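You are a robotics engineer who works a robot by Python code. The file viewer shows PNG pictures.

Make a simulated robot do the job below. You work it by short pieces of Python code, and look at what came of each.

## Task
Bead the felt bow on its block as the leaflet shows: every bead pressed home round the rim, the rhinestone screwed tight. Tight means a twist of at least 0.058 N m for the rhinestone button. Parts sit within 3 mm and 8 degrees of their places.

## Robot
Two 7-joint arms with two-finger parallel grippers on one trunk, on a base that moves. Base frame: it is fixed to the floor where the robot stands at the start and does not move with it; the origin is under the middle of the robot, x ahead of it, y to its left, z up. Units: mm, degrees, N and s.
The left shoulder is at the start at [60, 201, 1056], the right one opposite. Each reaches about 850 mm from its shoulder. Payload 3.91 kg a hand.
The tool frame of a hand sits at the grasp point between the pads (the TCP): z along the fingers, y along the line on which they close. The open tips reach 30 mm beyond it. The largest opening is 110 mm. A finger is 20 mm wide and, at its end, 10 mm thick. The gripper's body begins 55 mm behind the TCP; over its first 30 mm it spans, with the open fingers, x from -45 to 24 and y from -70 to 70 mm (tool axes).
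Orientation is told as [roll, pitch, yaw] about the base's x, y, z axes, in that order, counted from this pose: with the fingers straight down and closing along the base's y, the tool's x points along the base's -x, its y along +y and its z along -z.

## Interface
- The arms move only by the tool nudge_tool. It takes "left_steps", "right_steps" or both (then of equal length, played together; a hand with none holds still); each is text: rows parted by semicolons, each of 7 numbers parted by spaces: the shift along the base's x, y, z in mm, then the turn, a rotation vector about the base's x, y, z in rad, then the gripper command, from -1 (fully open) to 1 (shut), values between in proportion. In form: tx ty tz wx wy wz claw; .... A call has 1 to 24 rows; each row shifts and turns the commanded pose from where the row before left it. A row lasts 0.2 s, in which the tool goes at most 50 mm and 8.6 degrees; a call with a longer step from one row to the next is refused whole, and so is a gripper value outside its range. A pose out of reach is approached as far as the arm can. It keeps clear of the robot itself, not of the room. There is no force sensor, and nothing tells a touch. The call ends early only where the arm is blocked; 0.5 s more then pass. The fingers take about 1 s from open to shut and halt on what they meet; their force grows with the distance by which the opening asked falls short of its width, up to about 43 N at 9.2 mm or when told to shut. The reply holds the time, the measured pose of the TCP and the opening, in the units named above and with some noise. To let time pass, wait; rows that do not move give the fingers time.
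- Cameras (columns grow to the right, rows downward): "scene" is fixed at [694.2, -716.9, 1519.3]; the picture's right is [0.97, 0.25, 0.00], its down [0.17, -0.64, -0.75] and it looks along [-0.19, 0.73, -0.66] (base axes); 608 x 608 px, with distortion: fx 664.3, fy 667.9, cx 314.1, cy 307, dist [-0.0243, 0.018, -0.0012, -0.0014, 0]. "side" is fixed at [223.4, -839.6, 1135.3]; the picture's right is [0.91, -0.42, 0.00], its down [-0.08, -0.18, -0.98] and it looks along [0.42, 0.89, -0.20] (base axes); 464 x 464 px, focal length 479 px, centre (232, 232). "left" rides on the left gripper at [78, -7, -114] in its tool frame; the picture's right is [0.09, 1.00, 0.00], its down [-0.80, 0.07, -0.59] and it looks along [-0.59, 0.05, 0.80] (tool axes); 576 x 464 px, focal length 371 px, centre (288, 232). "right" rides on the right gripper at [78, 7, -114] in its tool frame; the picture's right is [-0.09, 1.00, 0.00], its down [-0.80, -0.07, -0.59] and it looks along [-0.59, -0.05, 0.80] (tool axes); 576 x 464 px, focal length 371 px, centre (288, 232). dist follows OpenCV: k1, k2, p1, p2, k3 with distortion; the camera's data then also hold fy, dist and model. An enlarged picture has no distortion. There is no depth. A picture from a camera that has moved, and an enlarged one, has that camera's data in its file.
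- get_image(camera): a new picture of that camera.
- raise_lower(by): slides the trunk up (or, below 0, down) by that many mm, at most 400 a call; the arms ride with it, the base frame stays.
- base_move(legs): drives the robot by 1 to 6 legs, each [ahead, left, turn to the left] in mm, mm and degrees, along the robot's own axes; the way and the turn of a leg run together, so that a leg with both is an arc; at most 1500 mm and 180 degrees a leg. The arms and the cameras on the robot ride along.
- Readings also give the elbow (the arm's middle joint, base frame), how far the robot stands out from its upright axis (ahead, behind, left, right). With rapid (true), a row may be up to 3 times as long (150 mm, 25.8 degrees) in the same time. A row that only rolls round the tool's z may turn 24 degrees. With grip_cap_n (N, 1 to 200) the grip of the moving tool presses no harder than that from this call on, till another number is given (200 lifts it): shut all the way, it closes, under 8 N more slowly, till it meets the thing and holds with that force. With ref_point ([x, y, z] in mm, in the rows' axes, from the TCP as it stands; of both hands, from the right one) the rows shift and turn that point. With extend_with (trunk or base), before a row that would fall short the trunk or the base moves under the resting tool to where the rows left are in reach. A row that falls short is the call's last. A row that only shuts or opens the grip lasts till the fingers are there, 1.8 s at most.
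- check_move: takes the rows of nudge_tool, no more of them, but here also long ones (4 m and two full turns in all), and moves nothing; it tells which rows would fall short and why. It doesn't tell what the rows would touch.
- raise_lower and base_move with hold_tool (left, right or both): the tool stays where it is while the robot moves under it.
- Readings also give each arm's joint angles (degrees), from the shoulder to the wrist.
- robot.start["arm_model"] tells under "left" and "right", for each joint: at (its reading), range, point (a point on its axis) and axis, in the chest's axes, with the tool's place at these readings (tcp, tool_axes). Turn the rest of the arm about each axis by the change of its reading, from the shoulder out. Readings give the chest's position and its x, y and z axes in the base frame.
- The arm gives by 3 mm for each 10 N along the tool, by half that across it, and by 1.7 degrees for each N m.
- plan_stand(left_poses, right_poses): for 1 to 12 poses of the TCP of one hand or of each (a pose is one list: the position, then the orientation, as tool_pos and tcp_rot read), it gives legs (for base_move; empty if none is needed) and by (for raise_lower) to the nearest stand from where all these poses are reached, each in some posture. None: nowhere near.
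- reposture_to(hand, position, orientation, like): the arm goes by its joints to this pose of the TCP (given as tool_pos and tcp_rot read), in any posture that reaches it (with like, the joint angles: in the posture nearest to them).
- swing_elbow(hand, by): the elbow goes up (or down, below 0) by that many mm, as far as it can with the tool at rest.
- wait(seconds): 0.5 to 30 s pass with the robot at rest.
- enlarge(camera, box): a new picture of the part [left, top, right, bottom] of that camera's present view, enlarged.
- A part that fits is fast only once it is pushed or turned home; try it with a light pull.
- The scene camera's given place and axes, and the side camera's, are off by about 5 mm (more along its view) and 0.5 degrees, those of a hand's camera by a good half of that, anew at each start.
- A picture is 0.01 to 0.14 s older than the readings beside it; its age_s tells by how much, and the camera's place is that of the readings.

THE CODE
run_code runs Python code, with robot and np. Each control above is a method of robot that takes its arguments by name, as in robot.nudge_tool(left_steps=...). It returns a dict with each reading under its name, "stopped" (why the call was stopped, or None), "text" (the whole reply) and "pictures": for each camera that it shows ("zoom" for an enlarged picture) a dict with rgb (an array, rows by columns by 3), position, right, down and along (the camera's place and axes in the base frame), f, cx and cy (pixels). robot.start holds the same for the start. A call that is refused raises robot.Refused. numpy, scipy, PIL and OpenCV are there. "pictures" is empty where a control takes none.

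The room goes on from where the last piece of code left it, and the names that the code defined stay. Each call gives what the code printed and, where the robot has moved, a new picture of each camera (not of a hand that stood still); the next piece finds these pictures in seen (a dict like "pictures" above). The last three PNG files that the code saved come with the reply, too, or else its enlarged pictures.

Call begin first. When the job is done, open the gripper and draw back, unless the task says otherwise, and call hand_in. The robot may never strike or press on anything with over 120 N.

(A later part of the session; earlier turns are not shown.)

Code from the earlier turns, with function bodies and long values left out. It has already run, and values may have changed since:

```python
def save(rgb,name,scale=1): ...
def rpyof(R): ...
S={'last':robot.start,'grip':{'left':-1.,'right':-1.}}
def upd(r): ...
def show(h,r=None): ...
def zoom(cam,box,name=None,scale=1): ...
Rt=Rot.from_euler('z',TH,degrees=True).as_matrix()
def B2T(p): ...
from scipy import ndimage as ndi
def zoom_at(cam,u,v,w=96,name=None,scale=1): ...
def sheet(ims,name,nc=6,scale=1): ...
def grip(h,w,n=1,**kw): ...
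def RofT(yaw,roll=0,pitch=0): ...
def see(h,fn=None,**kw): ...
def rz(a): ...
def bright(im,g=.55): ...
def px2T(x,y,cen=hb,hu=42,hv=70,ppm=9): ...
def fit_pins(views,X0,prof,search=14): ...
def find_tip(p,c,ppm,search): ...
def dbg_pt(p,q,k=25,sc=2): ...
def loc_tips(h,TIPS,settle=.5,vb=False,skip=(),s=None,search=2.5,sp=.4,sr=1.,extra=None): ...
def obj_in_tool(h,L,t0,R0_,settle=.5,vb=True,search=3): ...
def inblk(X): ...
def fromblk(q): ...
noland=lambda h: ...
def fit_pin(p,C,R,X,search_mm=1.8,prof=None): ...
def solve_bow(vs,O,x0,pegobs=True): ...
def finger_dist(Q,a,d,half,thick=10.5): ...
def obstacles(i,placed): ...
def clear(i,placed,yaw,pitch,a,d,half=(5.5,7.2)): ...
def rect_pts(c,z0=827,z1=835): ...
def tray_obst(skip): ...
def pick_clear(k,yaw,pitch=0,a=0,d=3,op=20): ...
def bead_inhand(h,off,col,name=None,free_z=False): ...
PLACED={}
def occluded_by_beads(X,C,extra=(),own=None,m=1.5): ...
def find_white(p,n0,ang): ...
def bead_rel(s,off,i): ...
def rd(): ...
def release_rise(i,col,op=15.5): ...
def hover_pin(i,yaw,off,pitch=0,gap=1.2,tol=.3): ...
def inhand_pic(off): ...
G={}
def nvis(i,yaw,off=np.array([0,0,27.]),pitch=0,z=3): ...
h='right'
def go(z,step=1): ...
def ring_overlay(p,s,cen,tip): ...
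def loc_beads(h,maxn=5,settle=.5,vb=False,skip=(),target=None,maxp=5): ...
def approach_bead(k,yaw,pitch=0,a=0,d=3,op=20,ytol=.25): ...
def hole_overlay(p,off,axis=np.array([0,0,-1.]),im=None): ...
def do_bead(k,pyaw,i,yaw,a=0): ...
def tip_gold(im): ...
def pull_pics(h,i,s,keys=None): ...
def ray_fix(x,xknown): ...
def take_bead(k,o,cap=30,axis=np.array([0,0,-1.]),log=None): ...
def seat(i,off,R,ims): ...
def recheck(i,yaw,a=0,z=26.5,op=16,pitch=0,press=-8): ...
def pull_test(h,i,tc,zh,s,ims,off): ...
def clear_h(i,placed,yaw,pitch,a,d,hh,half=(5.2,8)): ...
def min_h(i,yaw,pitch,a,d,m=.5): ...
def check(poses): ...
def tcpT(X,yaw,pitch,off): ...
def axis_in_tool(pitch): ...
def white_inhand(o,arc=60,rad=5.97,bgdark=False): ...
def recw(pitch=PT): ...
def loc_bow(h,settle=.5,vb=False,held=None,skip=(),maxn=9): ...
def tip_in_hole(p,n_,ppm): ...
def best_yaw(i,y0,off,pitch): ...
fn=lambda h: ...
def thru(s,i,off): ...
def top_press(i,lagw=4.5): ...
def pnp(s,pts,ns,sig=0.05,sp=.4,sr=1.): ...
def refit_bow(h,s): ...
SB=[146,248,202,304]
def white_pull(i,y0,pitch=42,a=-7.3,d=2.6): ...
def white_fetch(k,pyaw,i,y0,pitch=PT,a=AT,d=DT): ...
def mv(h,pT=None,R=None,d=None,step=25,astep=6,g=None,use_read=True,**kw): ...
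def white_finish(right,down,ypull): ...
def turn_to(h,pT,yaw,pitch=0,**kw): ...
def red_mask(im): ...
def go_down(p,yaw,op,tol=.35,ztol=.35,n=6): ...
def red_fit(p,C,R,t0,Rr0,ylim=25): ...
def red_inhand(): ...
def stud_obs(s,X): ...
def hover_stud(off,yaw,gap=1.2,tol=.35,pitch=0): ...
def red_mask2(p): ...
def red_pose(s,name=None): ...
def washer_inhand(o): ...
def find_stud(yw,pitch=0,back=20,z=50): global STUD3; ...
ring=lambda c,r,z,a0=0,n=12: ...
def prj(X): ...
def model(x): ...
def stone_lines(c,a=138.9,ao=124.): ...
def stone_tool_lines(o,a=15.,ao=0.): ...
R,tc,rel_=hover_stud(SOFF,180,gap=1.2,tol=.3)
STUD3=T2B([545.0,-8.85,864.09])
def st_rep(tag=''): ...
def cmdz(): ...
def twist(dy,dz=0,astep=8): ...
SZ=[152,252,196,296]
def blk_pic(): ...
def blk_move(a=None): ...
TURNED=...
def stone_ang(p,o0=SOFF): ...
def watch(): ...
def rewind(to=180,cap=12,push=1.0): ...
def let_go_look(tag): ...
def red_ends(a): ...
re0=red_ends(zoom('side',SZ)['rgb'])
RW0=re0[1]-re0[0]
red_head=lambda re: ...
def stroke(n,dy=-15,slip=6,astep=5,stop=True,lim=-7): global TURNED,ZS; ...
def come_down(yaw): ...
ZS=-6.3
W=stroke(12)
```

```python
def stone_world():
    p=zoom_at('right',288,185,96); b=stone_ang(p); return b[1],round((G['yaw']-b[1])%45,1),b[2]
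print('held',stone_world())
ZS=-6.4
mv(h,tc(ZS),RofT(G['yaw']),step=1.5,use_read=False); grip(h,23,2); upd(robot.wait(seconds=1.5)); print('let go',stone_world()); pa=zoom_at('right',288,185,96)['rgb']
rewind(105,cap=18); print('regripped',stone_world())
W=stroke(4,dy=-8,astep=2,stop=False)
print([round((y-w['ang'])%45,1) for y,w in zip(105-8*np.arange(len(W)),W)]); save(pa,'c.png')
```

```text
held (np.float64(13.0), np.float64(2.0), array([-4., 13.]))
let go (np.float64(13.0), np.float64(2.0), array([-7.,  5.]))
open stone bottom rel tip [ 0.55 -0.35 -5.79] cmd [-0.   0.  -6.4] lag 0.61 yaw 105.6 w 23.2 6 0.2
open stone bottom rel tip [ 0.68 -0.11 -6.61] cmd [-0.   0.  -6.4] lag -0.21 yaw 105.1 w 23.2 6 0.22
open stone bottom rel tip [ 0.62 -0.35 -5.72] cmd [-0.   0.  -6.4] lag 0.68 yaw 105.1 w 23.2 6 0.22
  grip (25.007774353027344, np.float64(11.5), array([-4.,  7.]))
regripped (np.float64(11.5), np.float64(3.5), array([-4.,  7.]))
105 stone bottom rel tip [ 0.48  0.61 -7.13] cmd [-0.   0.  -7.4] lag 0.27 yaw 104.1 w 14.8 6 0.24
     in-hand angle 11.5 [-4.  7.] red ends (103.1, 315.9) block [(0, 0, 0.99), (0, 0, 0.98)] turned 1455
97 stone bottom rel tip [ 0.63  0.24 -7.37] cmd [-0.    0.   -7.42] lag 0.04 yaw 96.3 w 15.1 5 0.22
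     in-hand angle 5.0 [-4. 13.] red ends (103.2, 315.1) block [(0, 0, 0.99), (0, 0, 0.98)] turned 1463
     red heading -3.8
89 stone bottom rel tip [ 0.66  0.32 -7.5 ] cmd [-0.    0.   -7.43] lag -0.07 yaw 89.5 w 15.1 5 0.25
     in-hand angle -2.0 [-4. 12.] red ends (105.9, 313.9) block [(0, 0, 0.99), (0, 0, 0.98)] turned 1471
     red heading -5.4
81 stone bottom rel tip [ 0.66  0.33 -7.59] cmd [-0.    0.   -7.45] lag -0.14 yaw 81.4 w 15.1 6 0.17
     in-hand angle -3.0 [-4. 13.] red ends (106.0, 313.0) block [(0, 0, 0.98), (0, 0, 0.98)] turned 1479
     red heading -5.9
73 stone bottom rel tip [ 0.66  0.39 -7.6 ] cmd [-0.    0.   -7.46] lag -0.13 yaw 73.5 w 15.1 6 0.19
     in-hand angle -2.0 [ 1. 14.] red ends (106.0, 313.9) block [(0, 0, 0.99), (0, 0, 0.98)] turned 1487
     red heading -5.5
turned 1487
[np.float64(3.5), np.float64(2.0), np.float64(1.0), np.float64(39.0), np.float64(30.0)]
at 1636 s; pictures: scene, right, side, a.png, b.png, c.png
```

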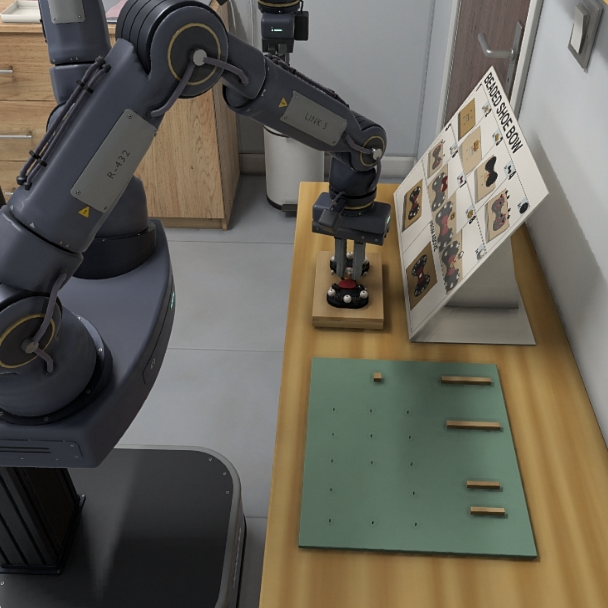

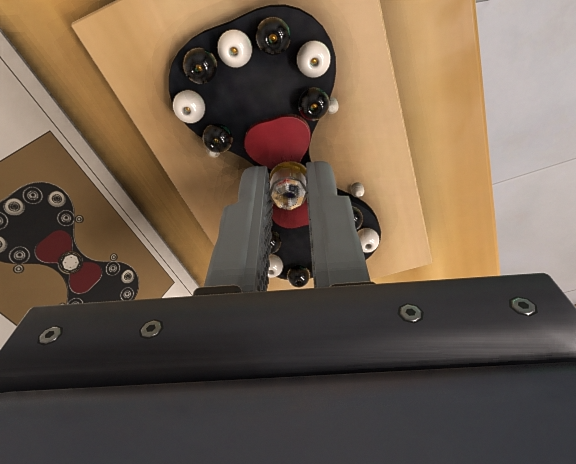

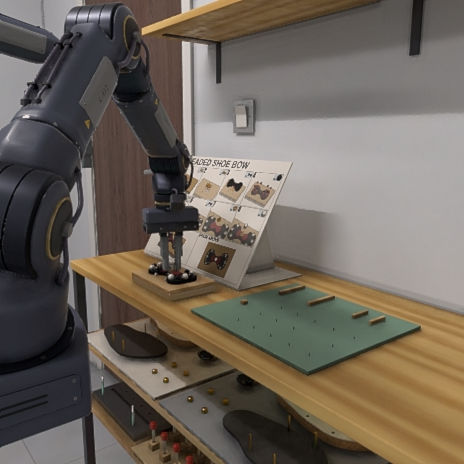

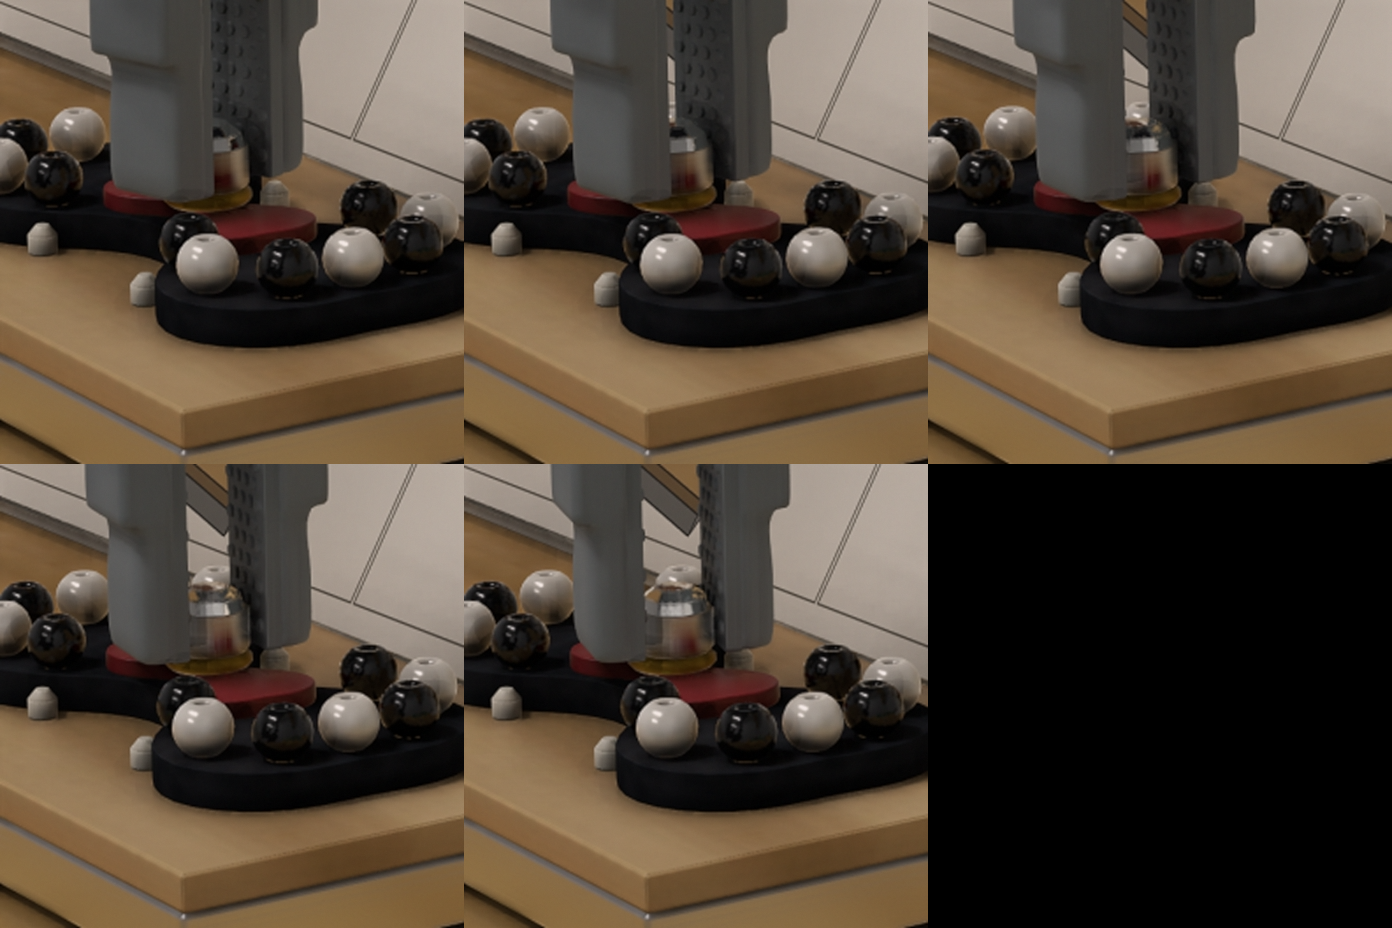

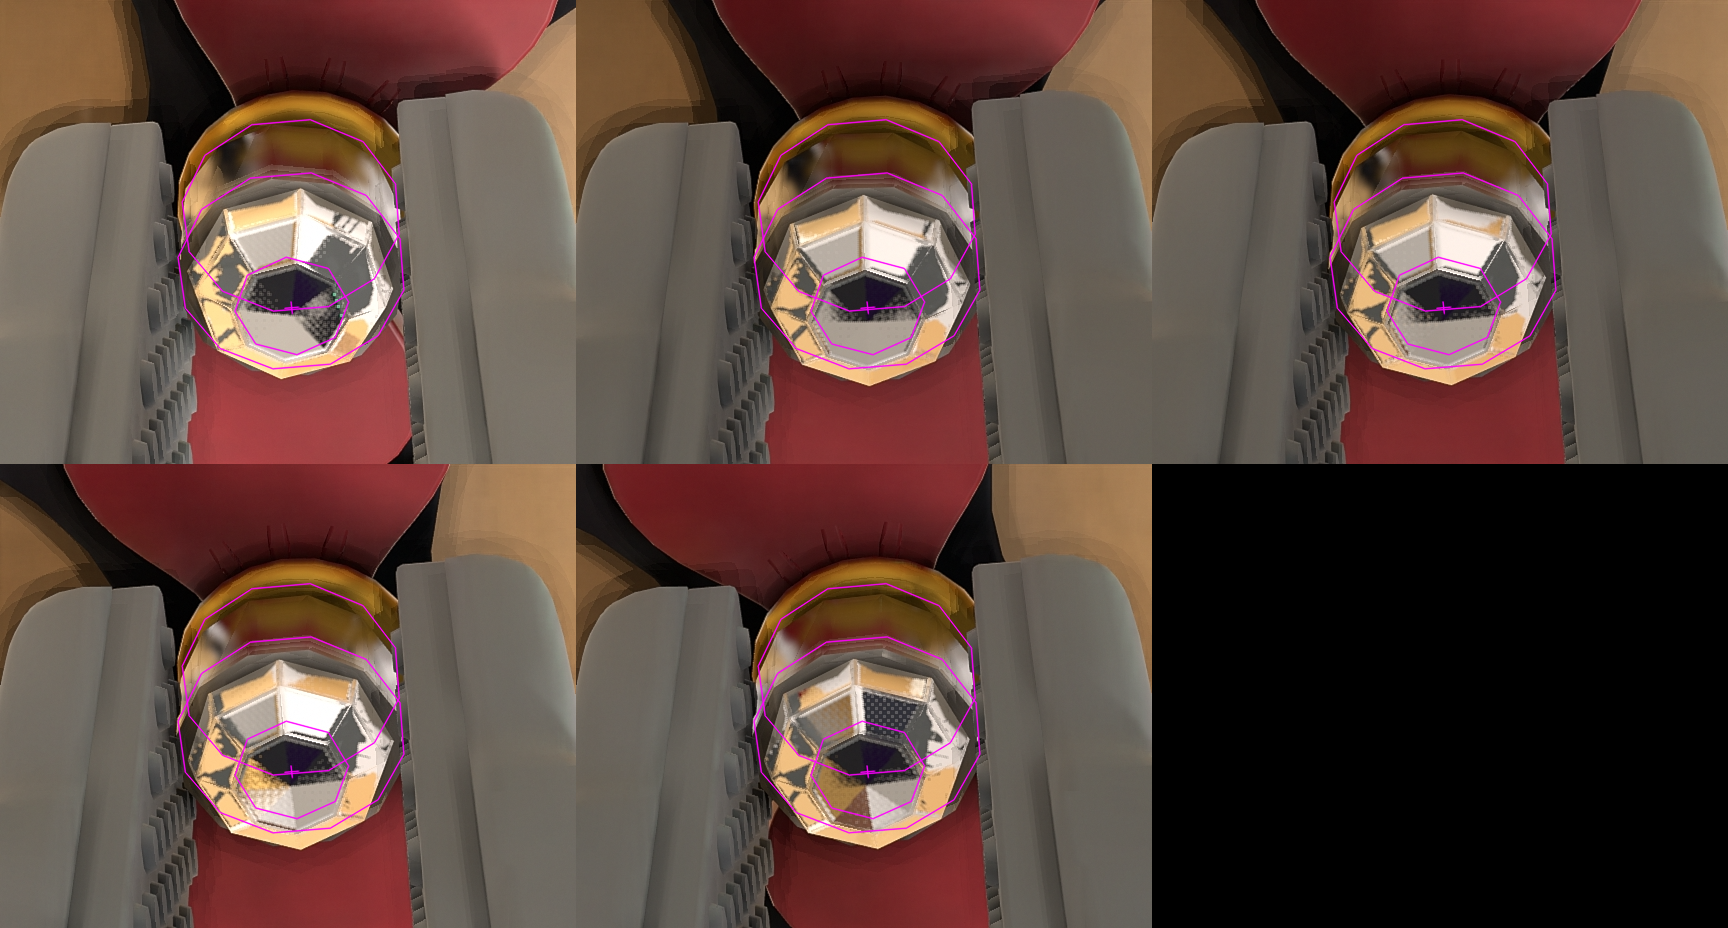

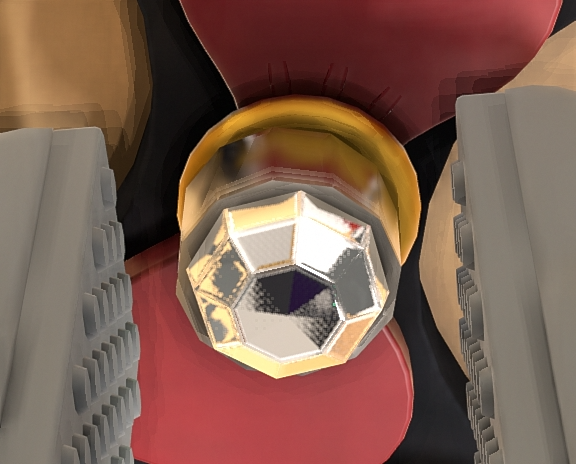

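```python
y0_=G['yaw']
W=stroke(6,dy=-8,astep=2,slip=5,lim=-7)
print([float(round((y-w['ang'])%45,1)) for y,w in zip(y0_-8*np.arange(len(W)),W)])
```

```text
73 stone bottom rel tip [ 0.65  0.38 -7.6 ] cmd [-0.    0.   -7.46] lag -0.14 yaw 73.5 w 15.1 6 0.18
     in-hand angle -2.0 [ 1. 14.] red ends (105.9, 313.0) block [(0, 0, 0.99), (0, 0, 0.98)] turned 1487
65 stone bottom rel tip [ 0.67  0.34 -7.65] cmd [-0.    0.   -7.48] lag -0.18 yaw 65.6 w 15.1 5 0.15
     in-hand angle -6.5 [-2. 15.] red ends (106.2, 312.1) block [(0, 0, 0.99), (0, 0, 0.99)] turned 1495
     red heading -6.3
57 stone bottom rel tip [ 0.68  0.31 -7.7 ] cmd [-0.    0.   -7.49] lag -0.20 yaw 57.5 w 15.1 6 0.27
     in-hand angle -1.5 [ 2. 15.] red ends (106.9, 313.0) block [(0, 0, 0.99), (0, 0, 0.99)] turned 1503
     red heading -6.2
49 stone bottom rel tip [ 0.72  0.29 -7.7 ] cmd [-0.    0.   -7.51] lag -0.19 yaw 49.4 w 15.1 6 0.11
     in-hand angle -3.0 [ 2. 16.] red ends (106.0, 311.1) block [(0, 0, 0.99), (0, 0, 1.0)] turned 1511
     red heading -6.6
41 stone bottom rel tip [ 0.67  0.22 -7.73] cmd [-0.    0.   -7.52] lag -0.21 yaw 41.7 w 15.2 6 0.11
     in-hand angle -4.5 [ 3. 15.] red ends (106.9, 311.9) block [(0, 0, 0.99), (0, 0, 0.99)] turned 1519
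     red heading -6.7
33 stone bottom rel tip [ 0.7   0.19 -7.73] cmd [-0.    0.   -7.54] lag -0.19 yaw 33.7 w 15.2 6 0.09
     in-hand angle -5.0 [ 2. 16.] red ends (107.2, 311.9) block [(0, 0, 0.99), (0, 0, 0.99)] turned 1527
     red heading -6.8
25 stone bottom rel tip [ 0.75  0.15 -7.75] cmd [-0.    0.   -7.56] lag -0.19 yaw 25.5 w 15.2 5 0.03
     in-hand angle -6.0 [ 2. 16.] red ends (107.9, 310.0) block [(0, 0, 0.99), (0, 0, 0.99)] turned 1535
     red heading -7.9
RED
turned 1535
[30.0, 26.5, 13.5, 7.0, 0.5, 38.0, 31.0]
at 1647 s; pictures: scene, right, side, a.png, b.png
```

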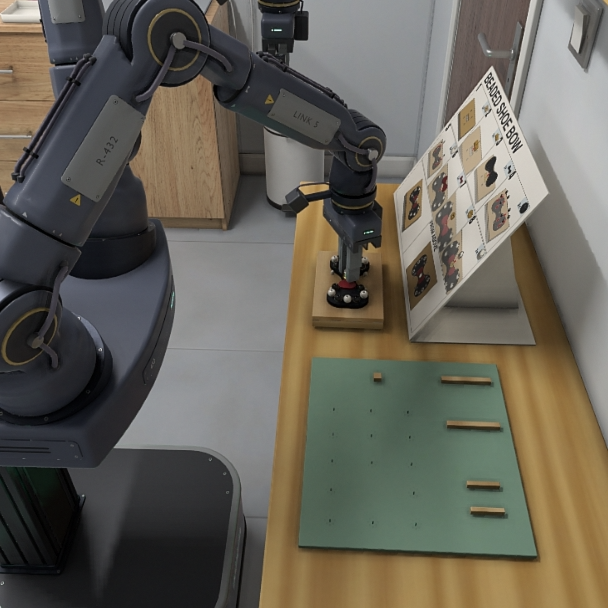

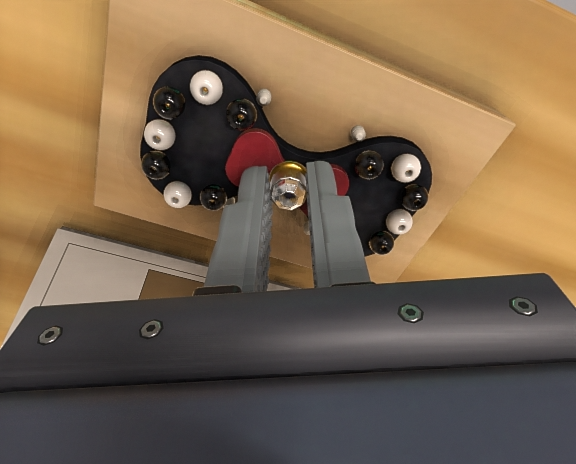

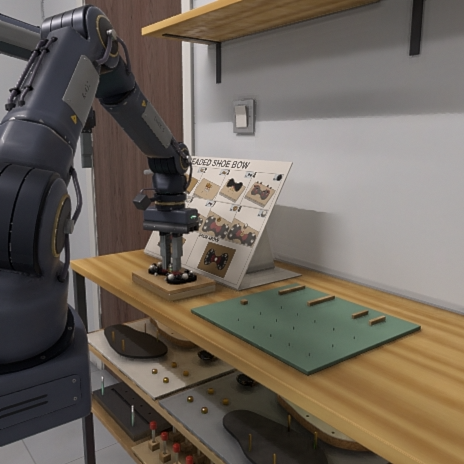

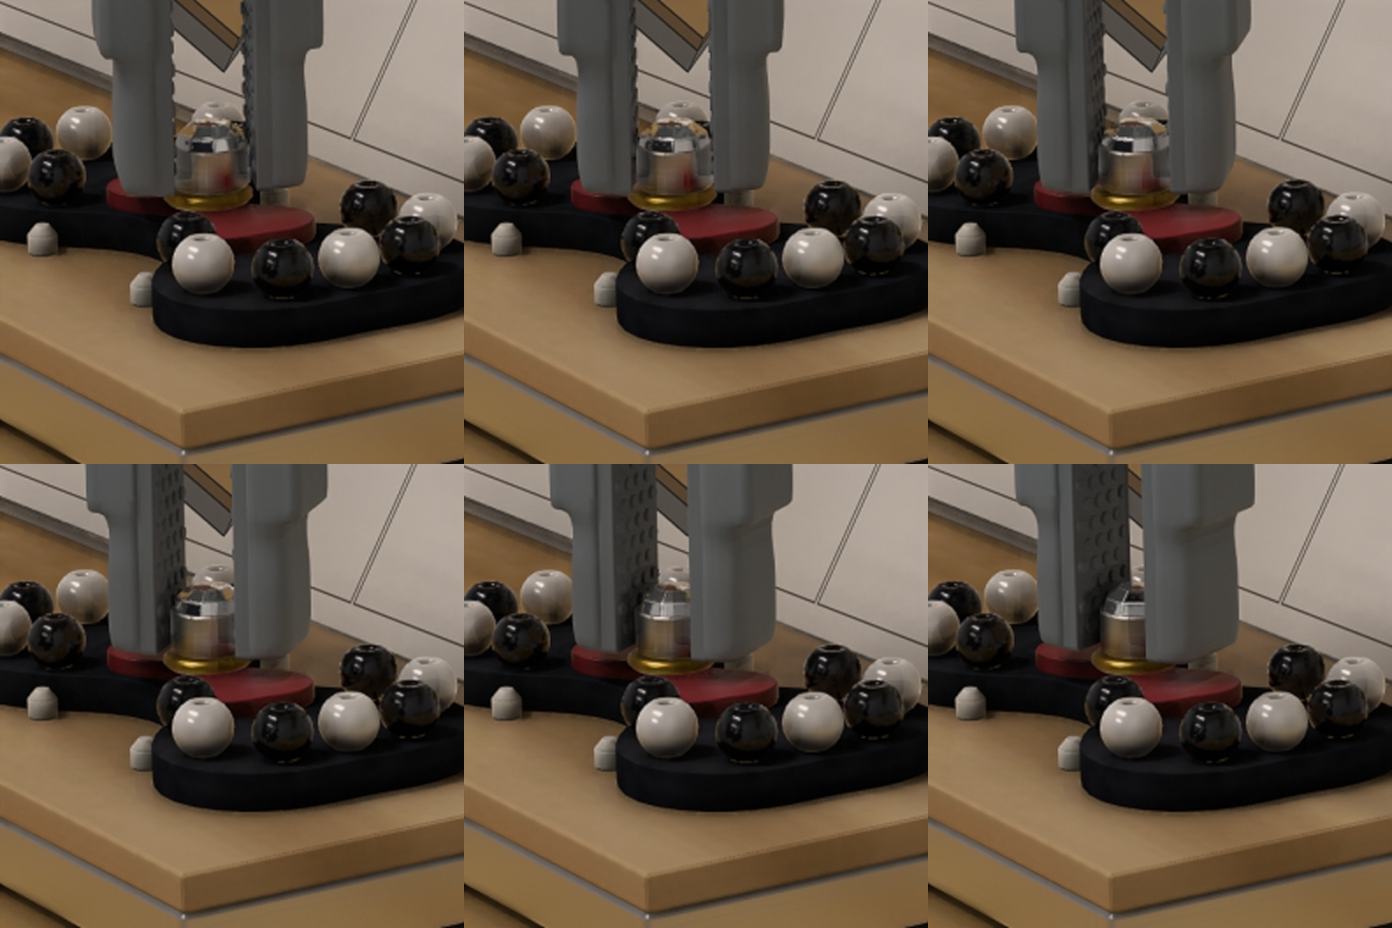

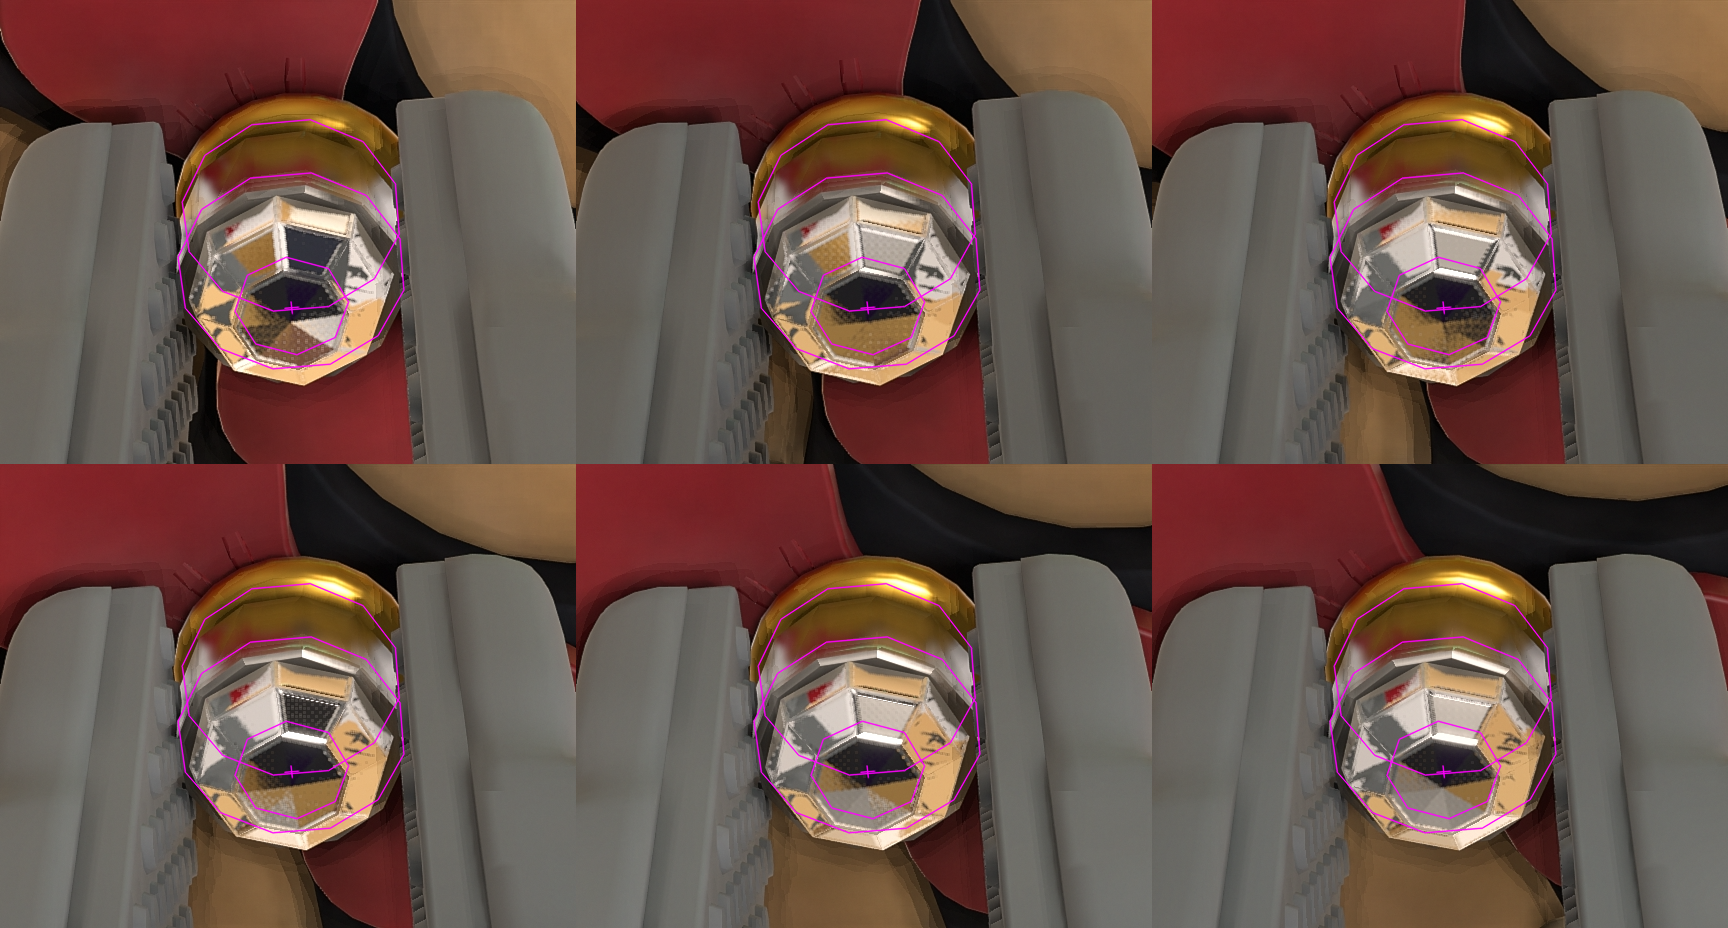

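```python
ZS=-7.0
s=let_go_look('a')
print('side',red_head(red_ends(zoom('side',SZ)['rgb'])))
zoom('side',SB,'b.png',2); save(blk_pic(),'c.png',1.5); print(blk_move())
```

```text
pnp ['w3', 'w5', 'k6', 'w8', 'w10', 'w12', 'k13'] [ 0.41 -0.38 -0.34 -0.07  0.03 14.59] err [0.02 0.02 0.15 0.04 0.01 0.01 0.11]
  bow moved [-0.21 -0.25 -0.84]
  red heading -7.37 (block -1.71 ) centre off stud [-0.55 -0.36] [41860, 44212]
[[572.83  33.66 856.61]
 [548.29  47.71 856.61]
 [522.4   36.32 856.61]
 [568.21 -53.95 856.61]
 [542.32 -65.34 856.61]
 [517.77 -51.28 856.61]]
side -7.52166666666667
[(0, 0, 0.99), (0, 0, 0.99)]
at 1653 s; pictures: scene, right, side, a.png, b.png, c.png
```

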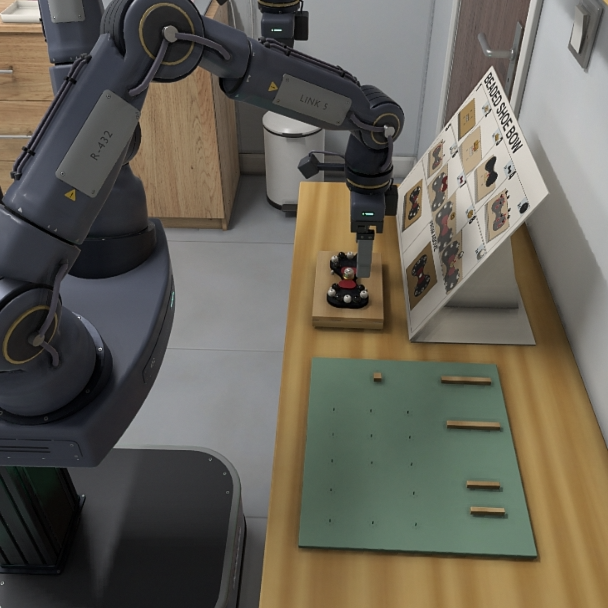

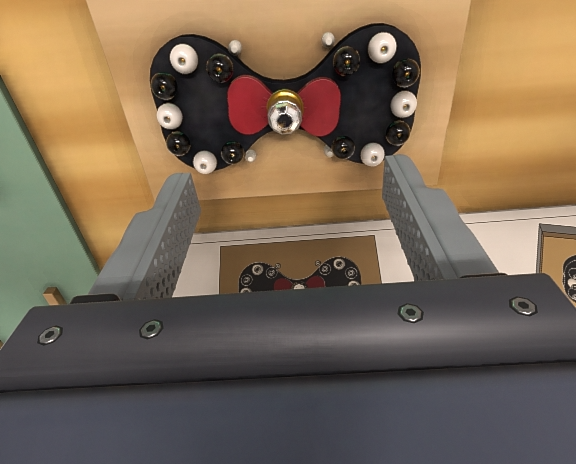

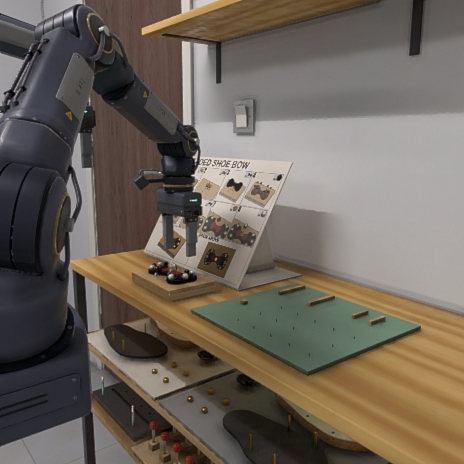

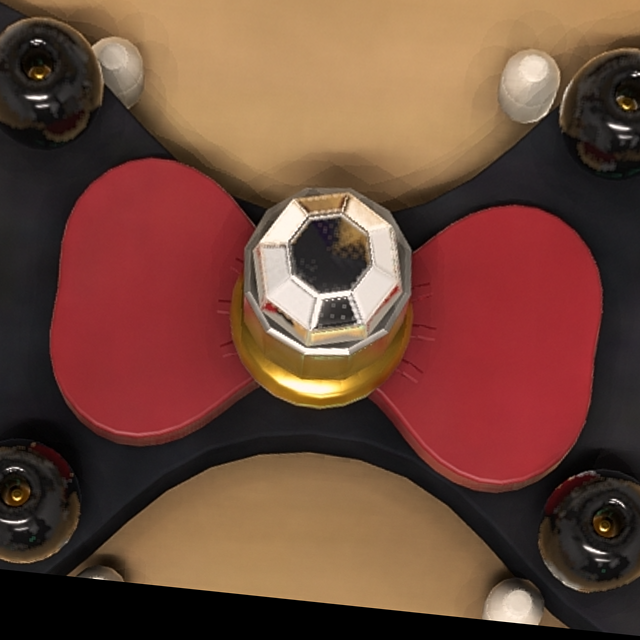

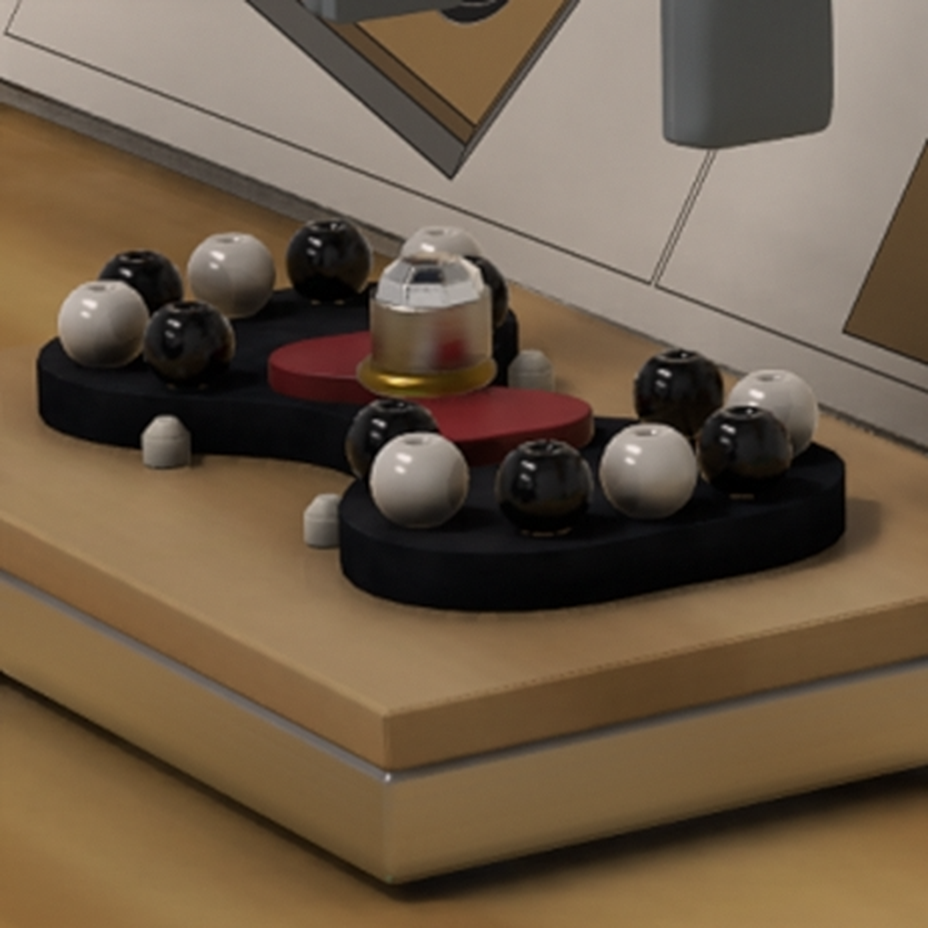

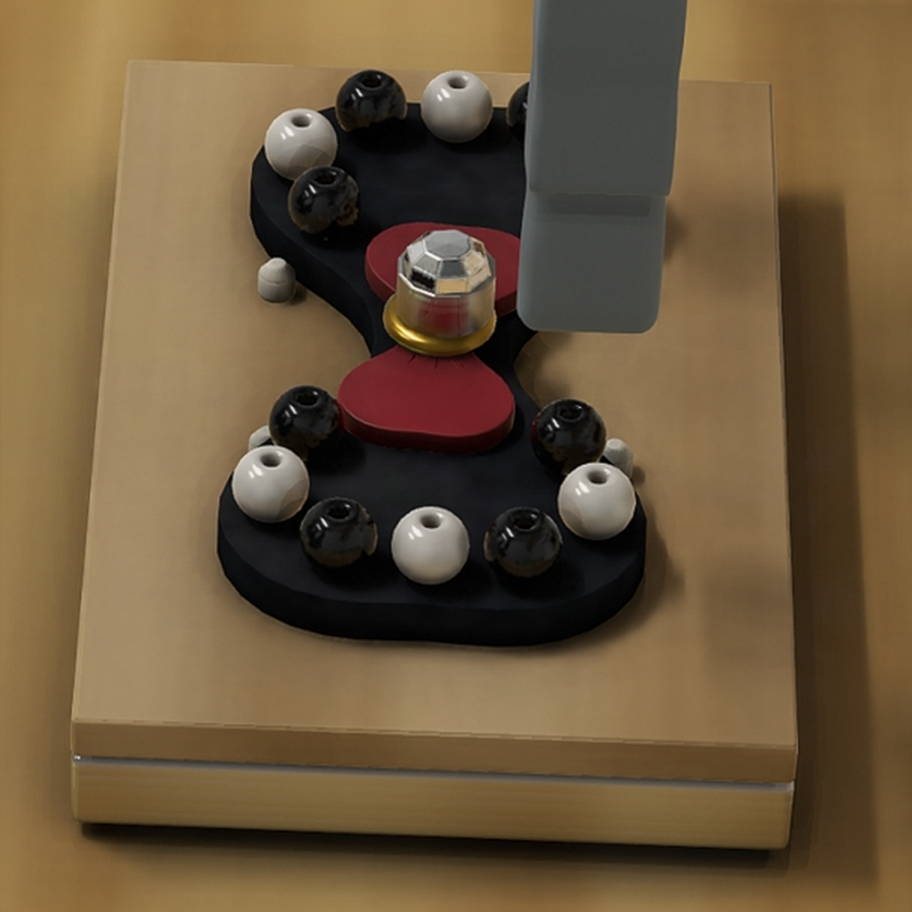

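```python
RC=np.array([544.9,-9.1,883.0]); yw=-2.7; Rr=RofT(yw)
mv(h,RC+[0,0,30],Rr,step=10,g=1-2*62/110); G['yaw']=yw; upd(robot.wait(seconds=.5)); s=see(h,loc_bow); print(B2T(s['t'])-RC,s['used'],S['last']['right_width'])
mv(h,RC+[0,0,13],Rr,step=6); s=see(h,loc_bow); print(B2T(s['t'])-RC,s['used'],rpyof(Rt.T@s['Rw']))
mv(h,RC+[0,0,4],Rr,step=3); s=see(h,loc_bow); print(B2T(s['t'])-RC,s['used'],rpyof(Rt.T@s['Rw']))
mv(h,RC,Rr,step=2); s=see(h,loc_bow); print(B2T(s['t'])-RC,s['used'],rpyof(Rt.T@s['Rw']))
zoom_at('right',288,175,260,'a.png',2); zoom('side',SB,'b.png',1.5); save(blk_pic(),'c.png',1.5)
```

```text
[ 0.11  0.11 29.89] ['w5', 'w12'] 66.0
[-0.74 -0.19 12.48] ['w5', 'w12'] [ 0.25  0.18 -2.61]
[-0.48  0.61  4.2 ] ['w5', 'w12'] [-0.34  0.16 -2.65]
[-0.22  0.04 -0.25] ['w5', 'w12'] [ 0.14 -0.24 -2.65]
at 1659 s; pictures: scene, right, side, a.png, b.png, c.png
```

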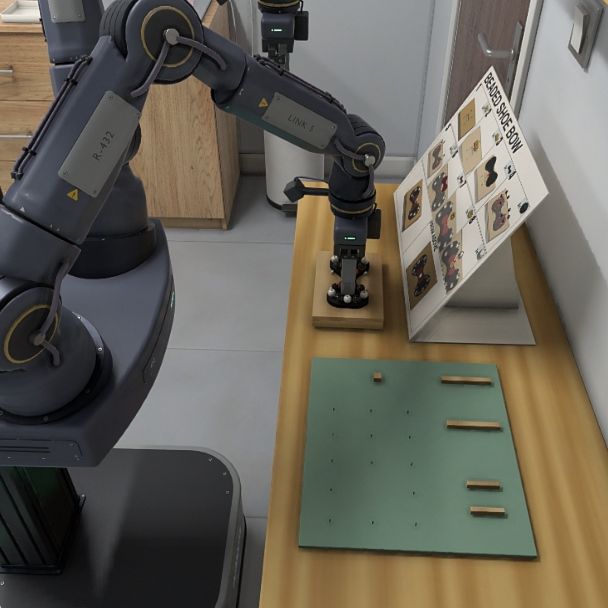

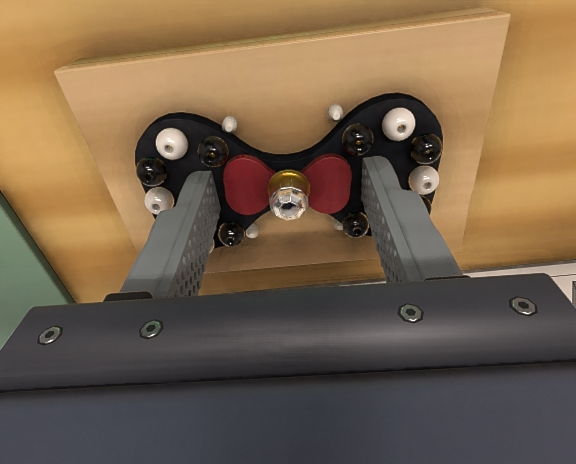

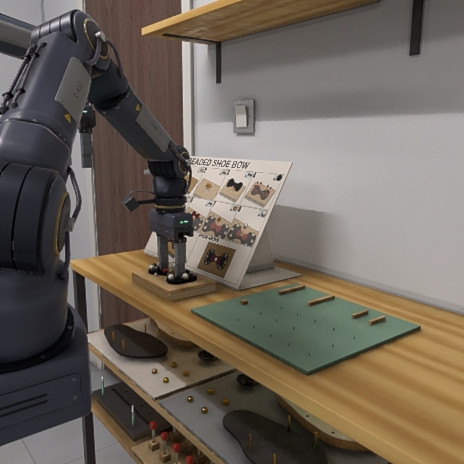

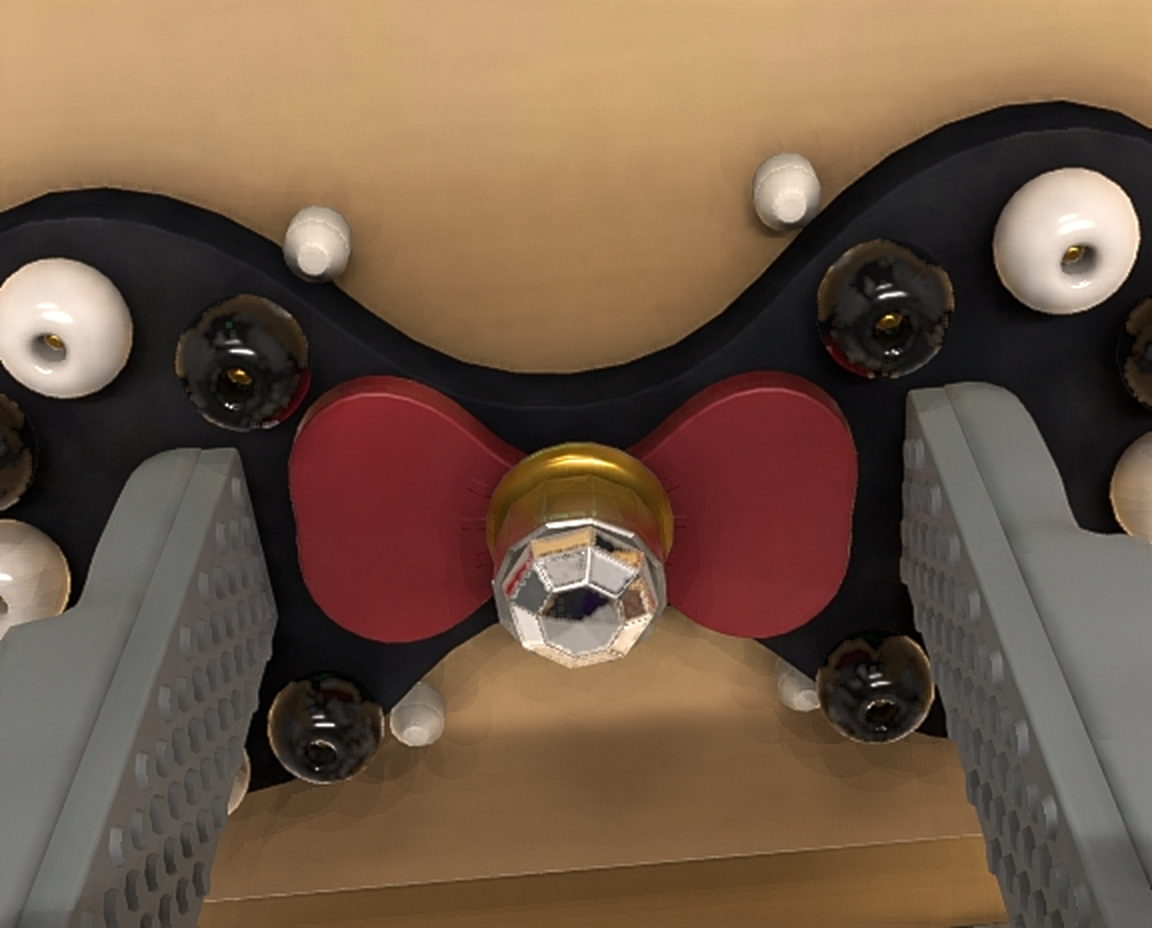

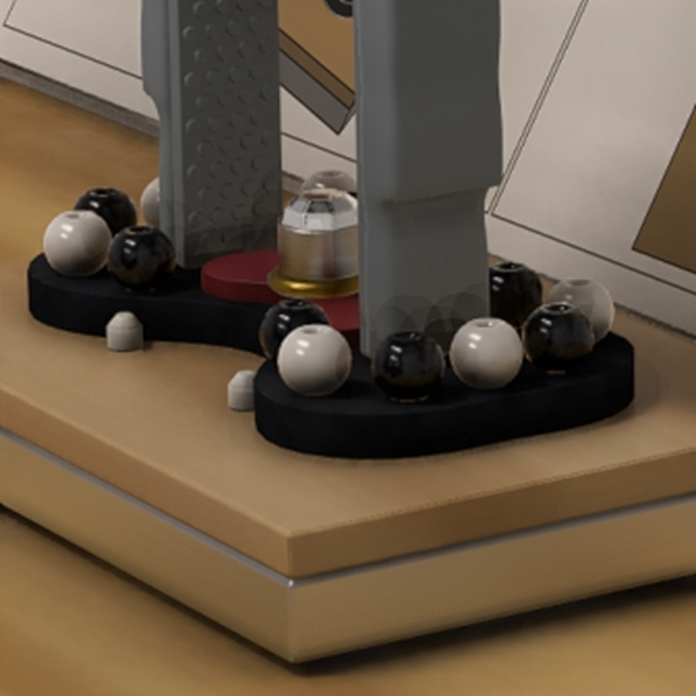

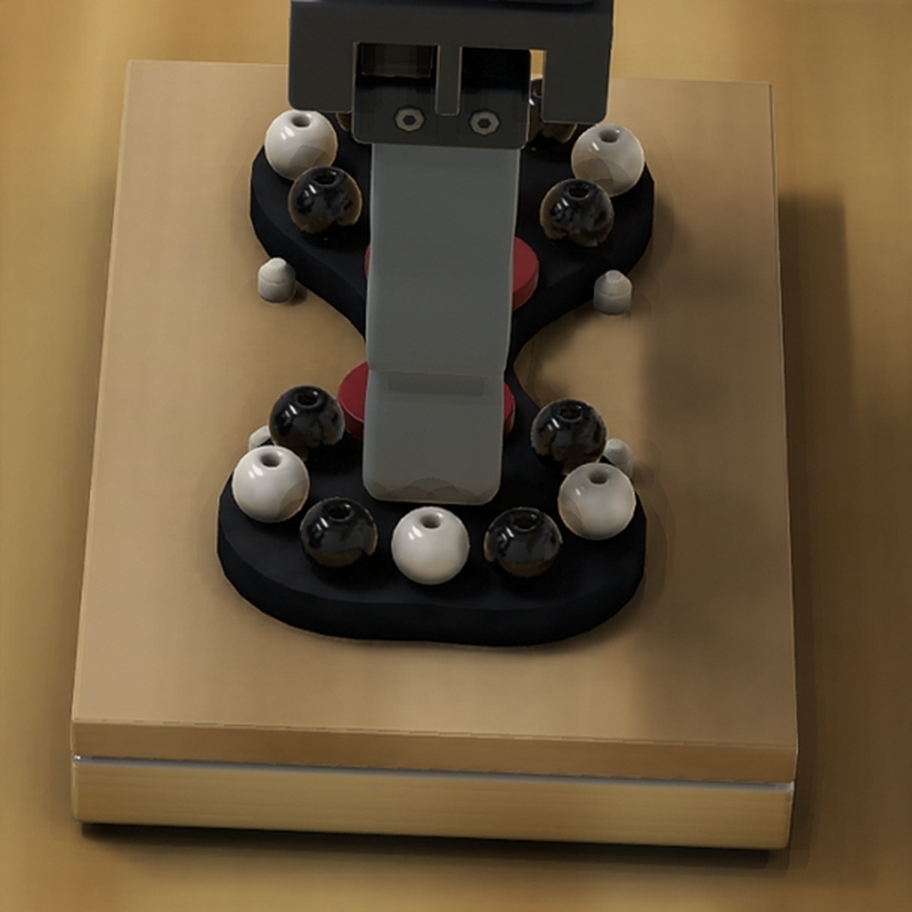

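```python
pa=zoom_at('right',288,175,260)['rgb']
grip(h,0,2,grip_cap_n=10); upd(robot.wait(seconds=1)); show(h)
s=refit_bow(h,loc_bow(h,vb=True)); print(B2T(s['t'])-RC,s['used'],rpyof(Rt.T@s['Rw'])); red_pose(s,'c.png'); print(blk_move())
sheet([pa,zoom_at('right',288,175,260)['rgb']],'a.png',2,1.5); zoom('side',SB,'b.png',1.5)
```

```text
right t 1661.5 [532.7, 111.6, 884.3] [-0.3, -0.1, 9.9] w 53.6 stopped: None
  pnp ['w3', 'w5', 'w12'] [ 0.06 -0.04  0.12  0.64 -0.34 -0.05] err [0.05 0.06 0.01]
  bow moved [-0.04  0.03  0.  ]
[-0.31 -0.18  0.2 ] ['w3', 'w5', 'w12'] [-0.13 -0.11 -3.04]
  red heading -7.58 (block -1.71 ) centre off stud [-0.76 -0.31] [43143, 45850]
[(0, 0, 0.98), (0, 0, 0.99)]
at 1662 s; pictures: scene, right, side, c.png, a.png, b.png
```

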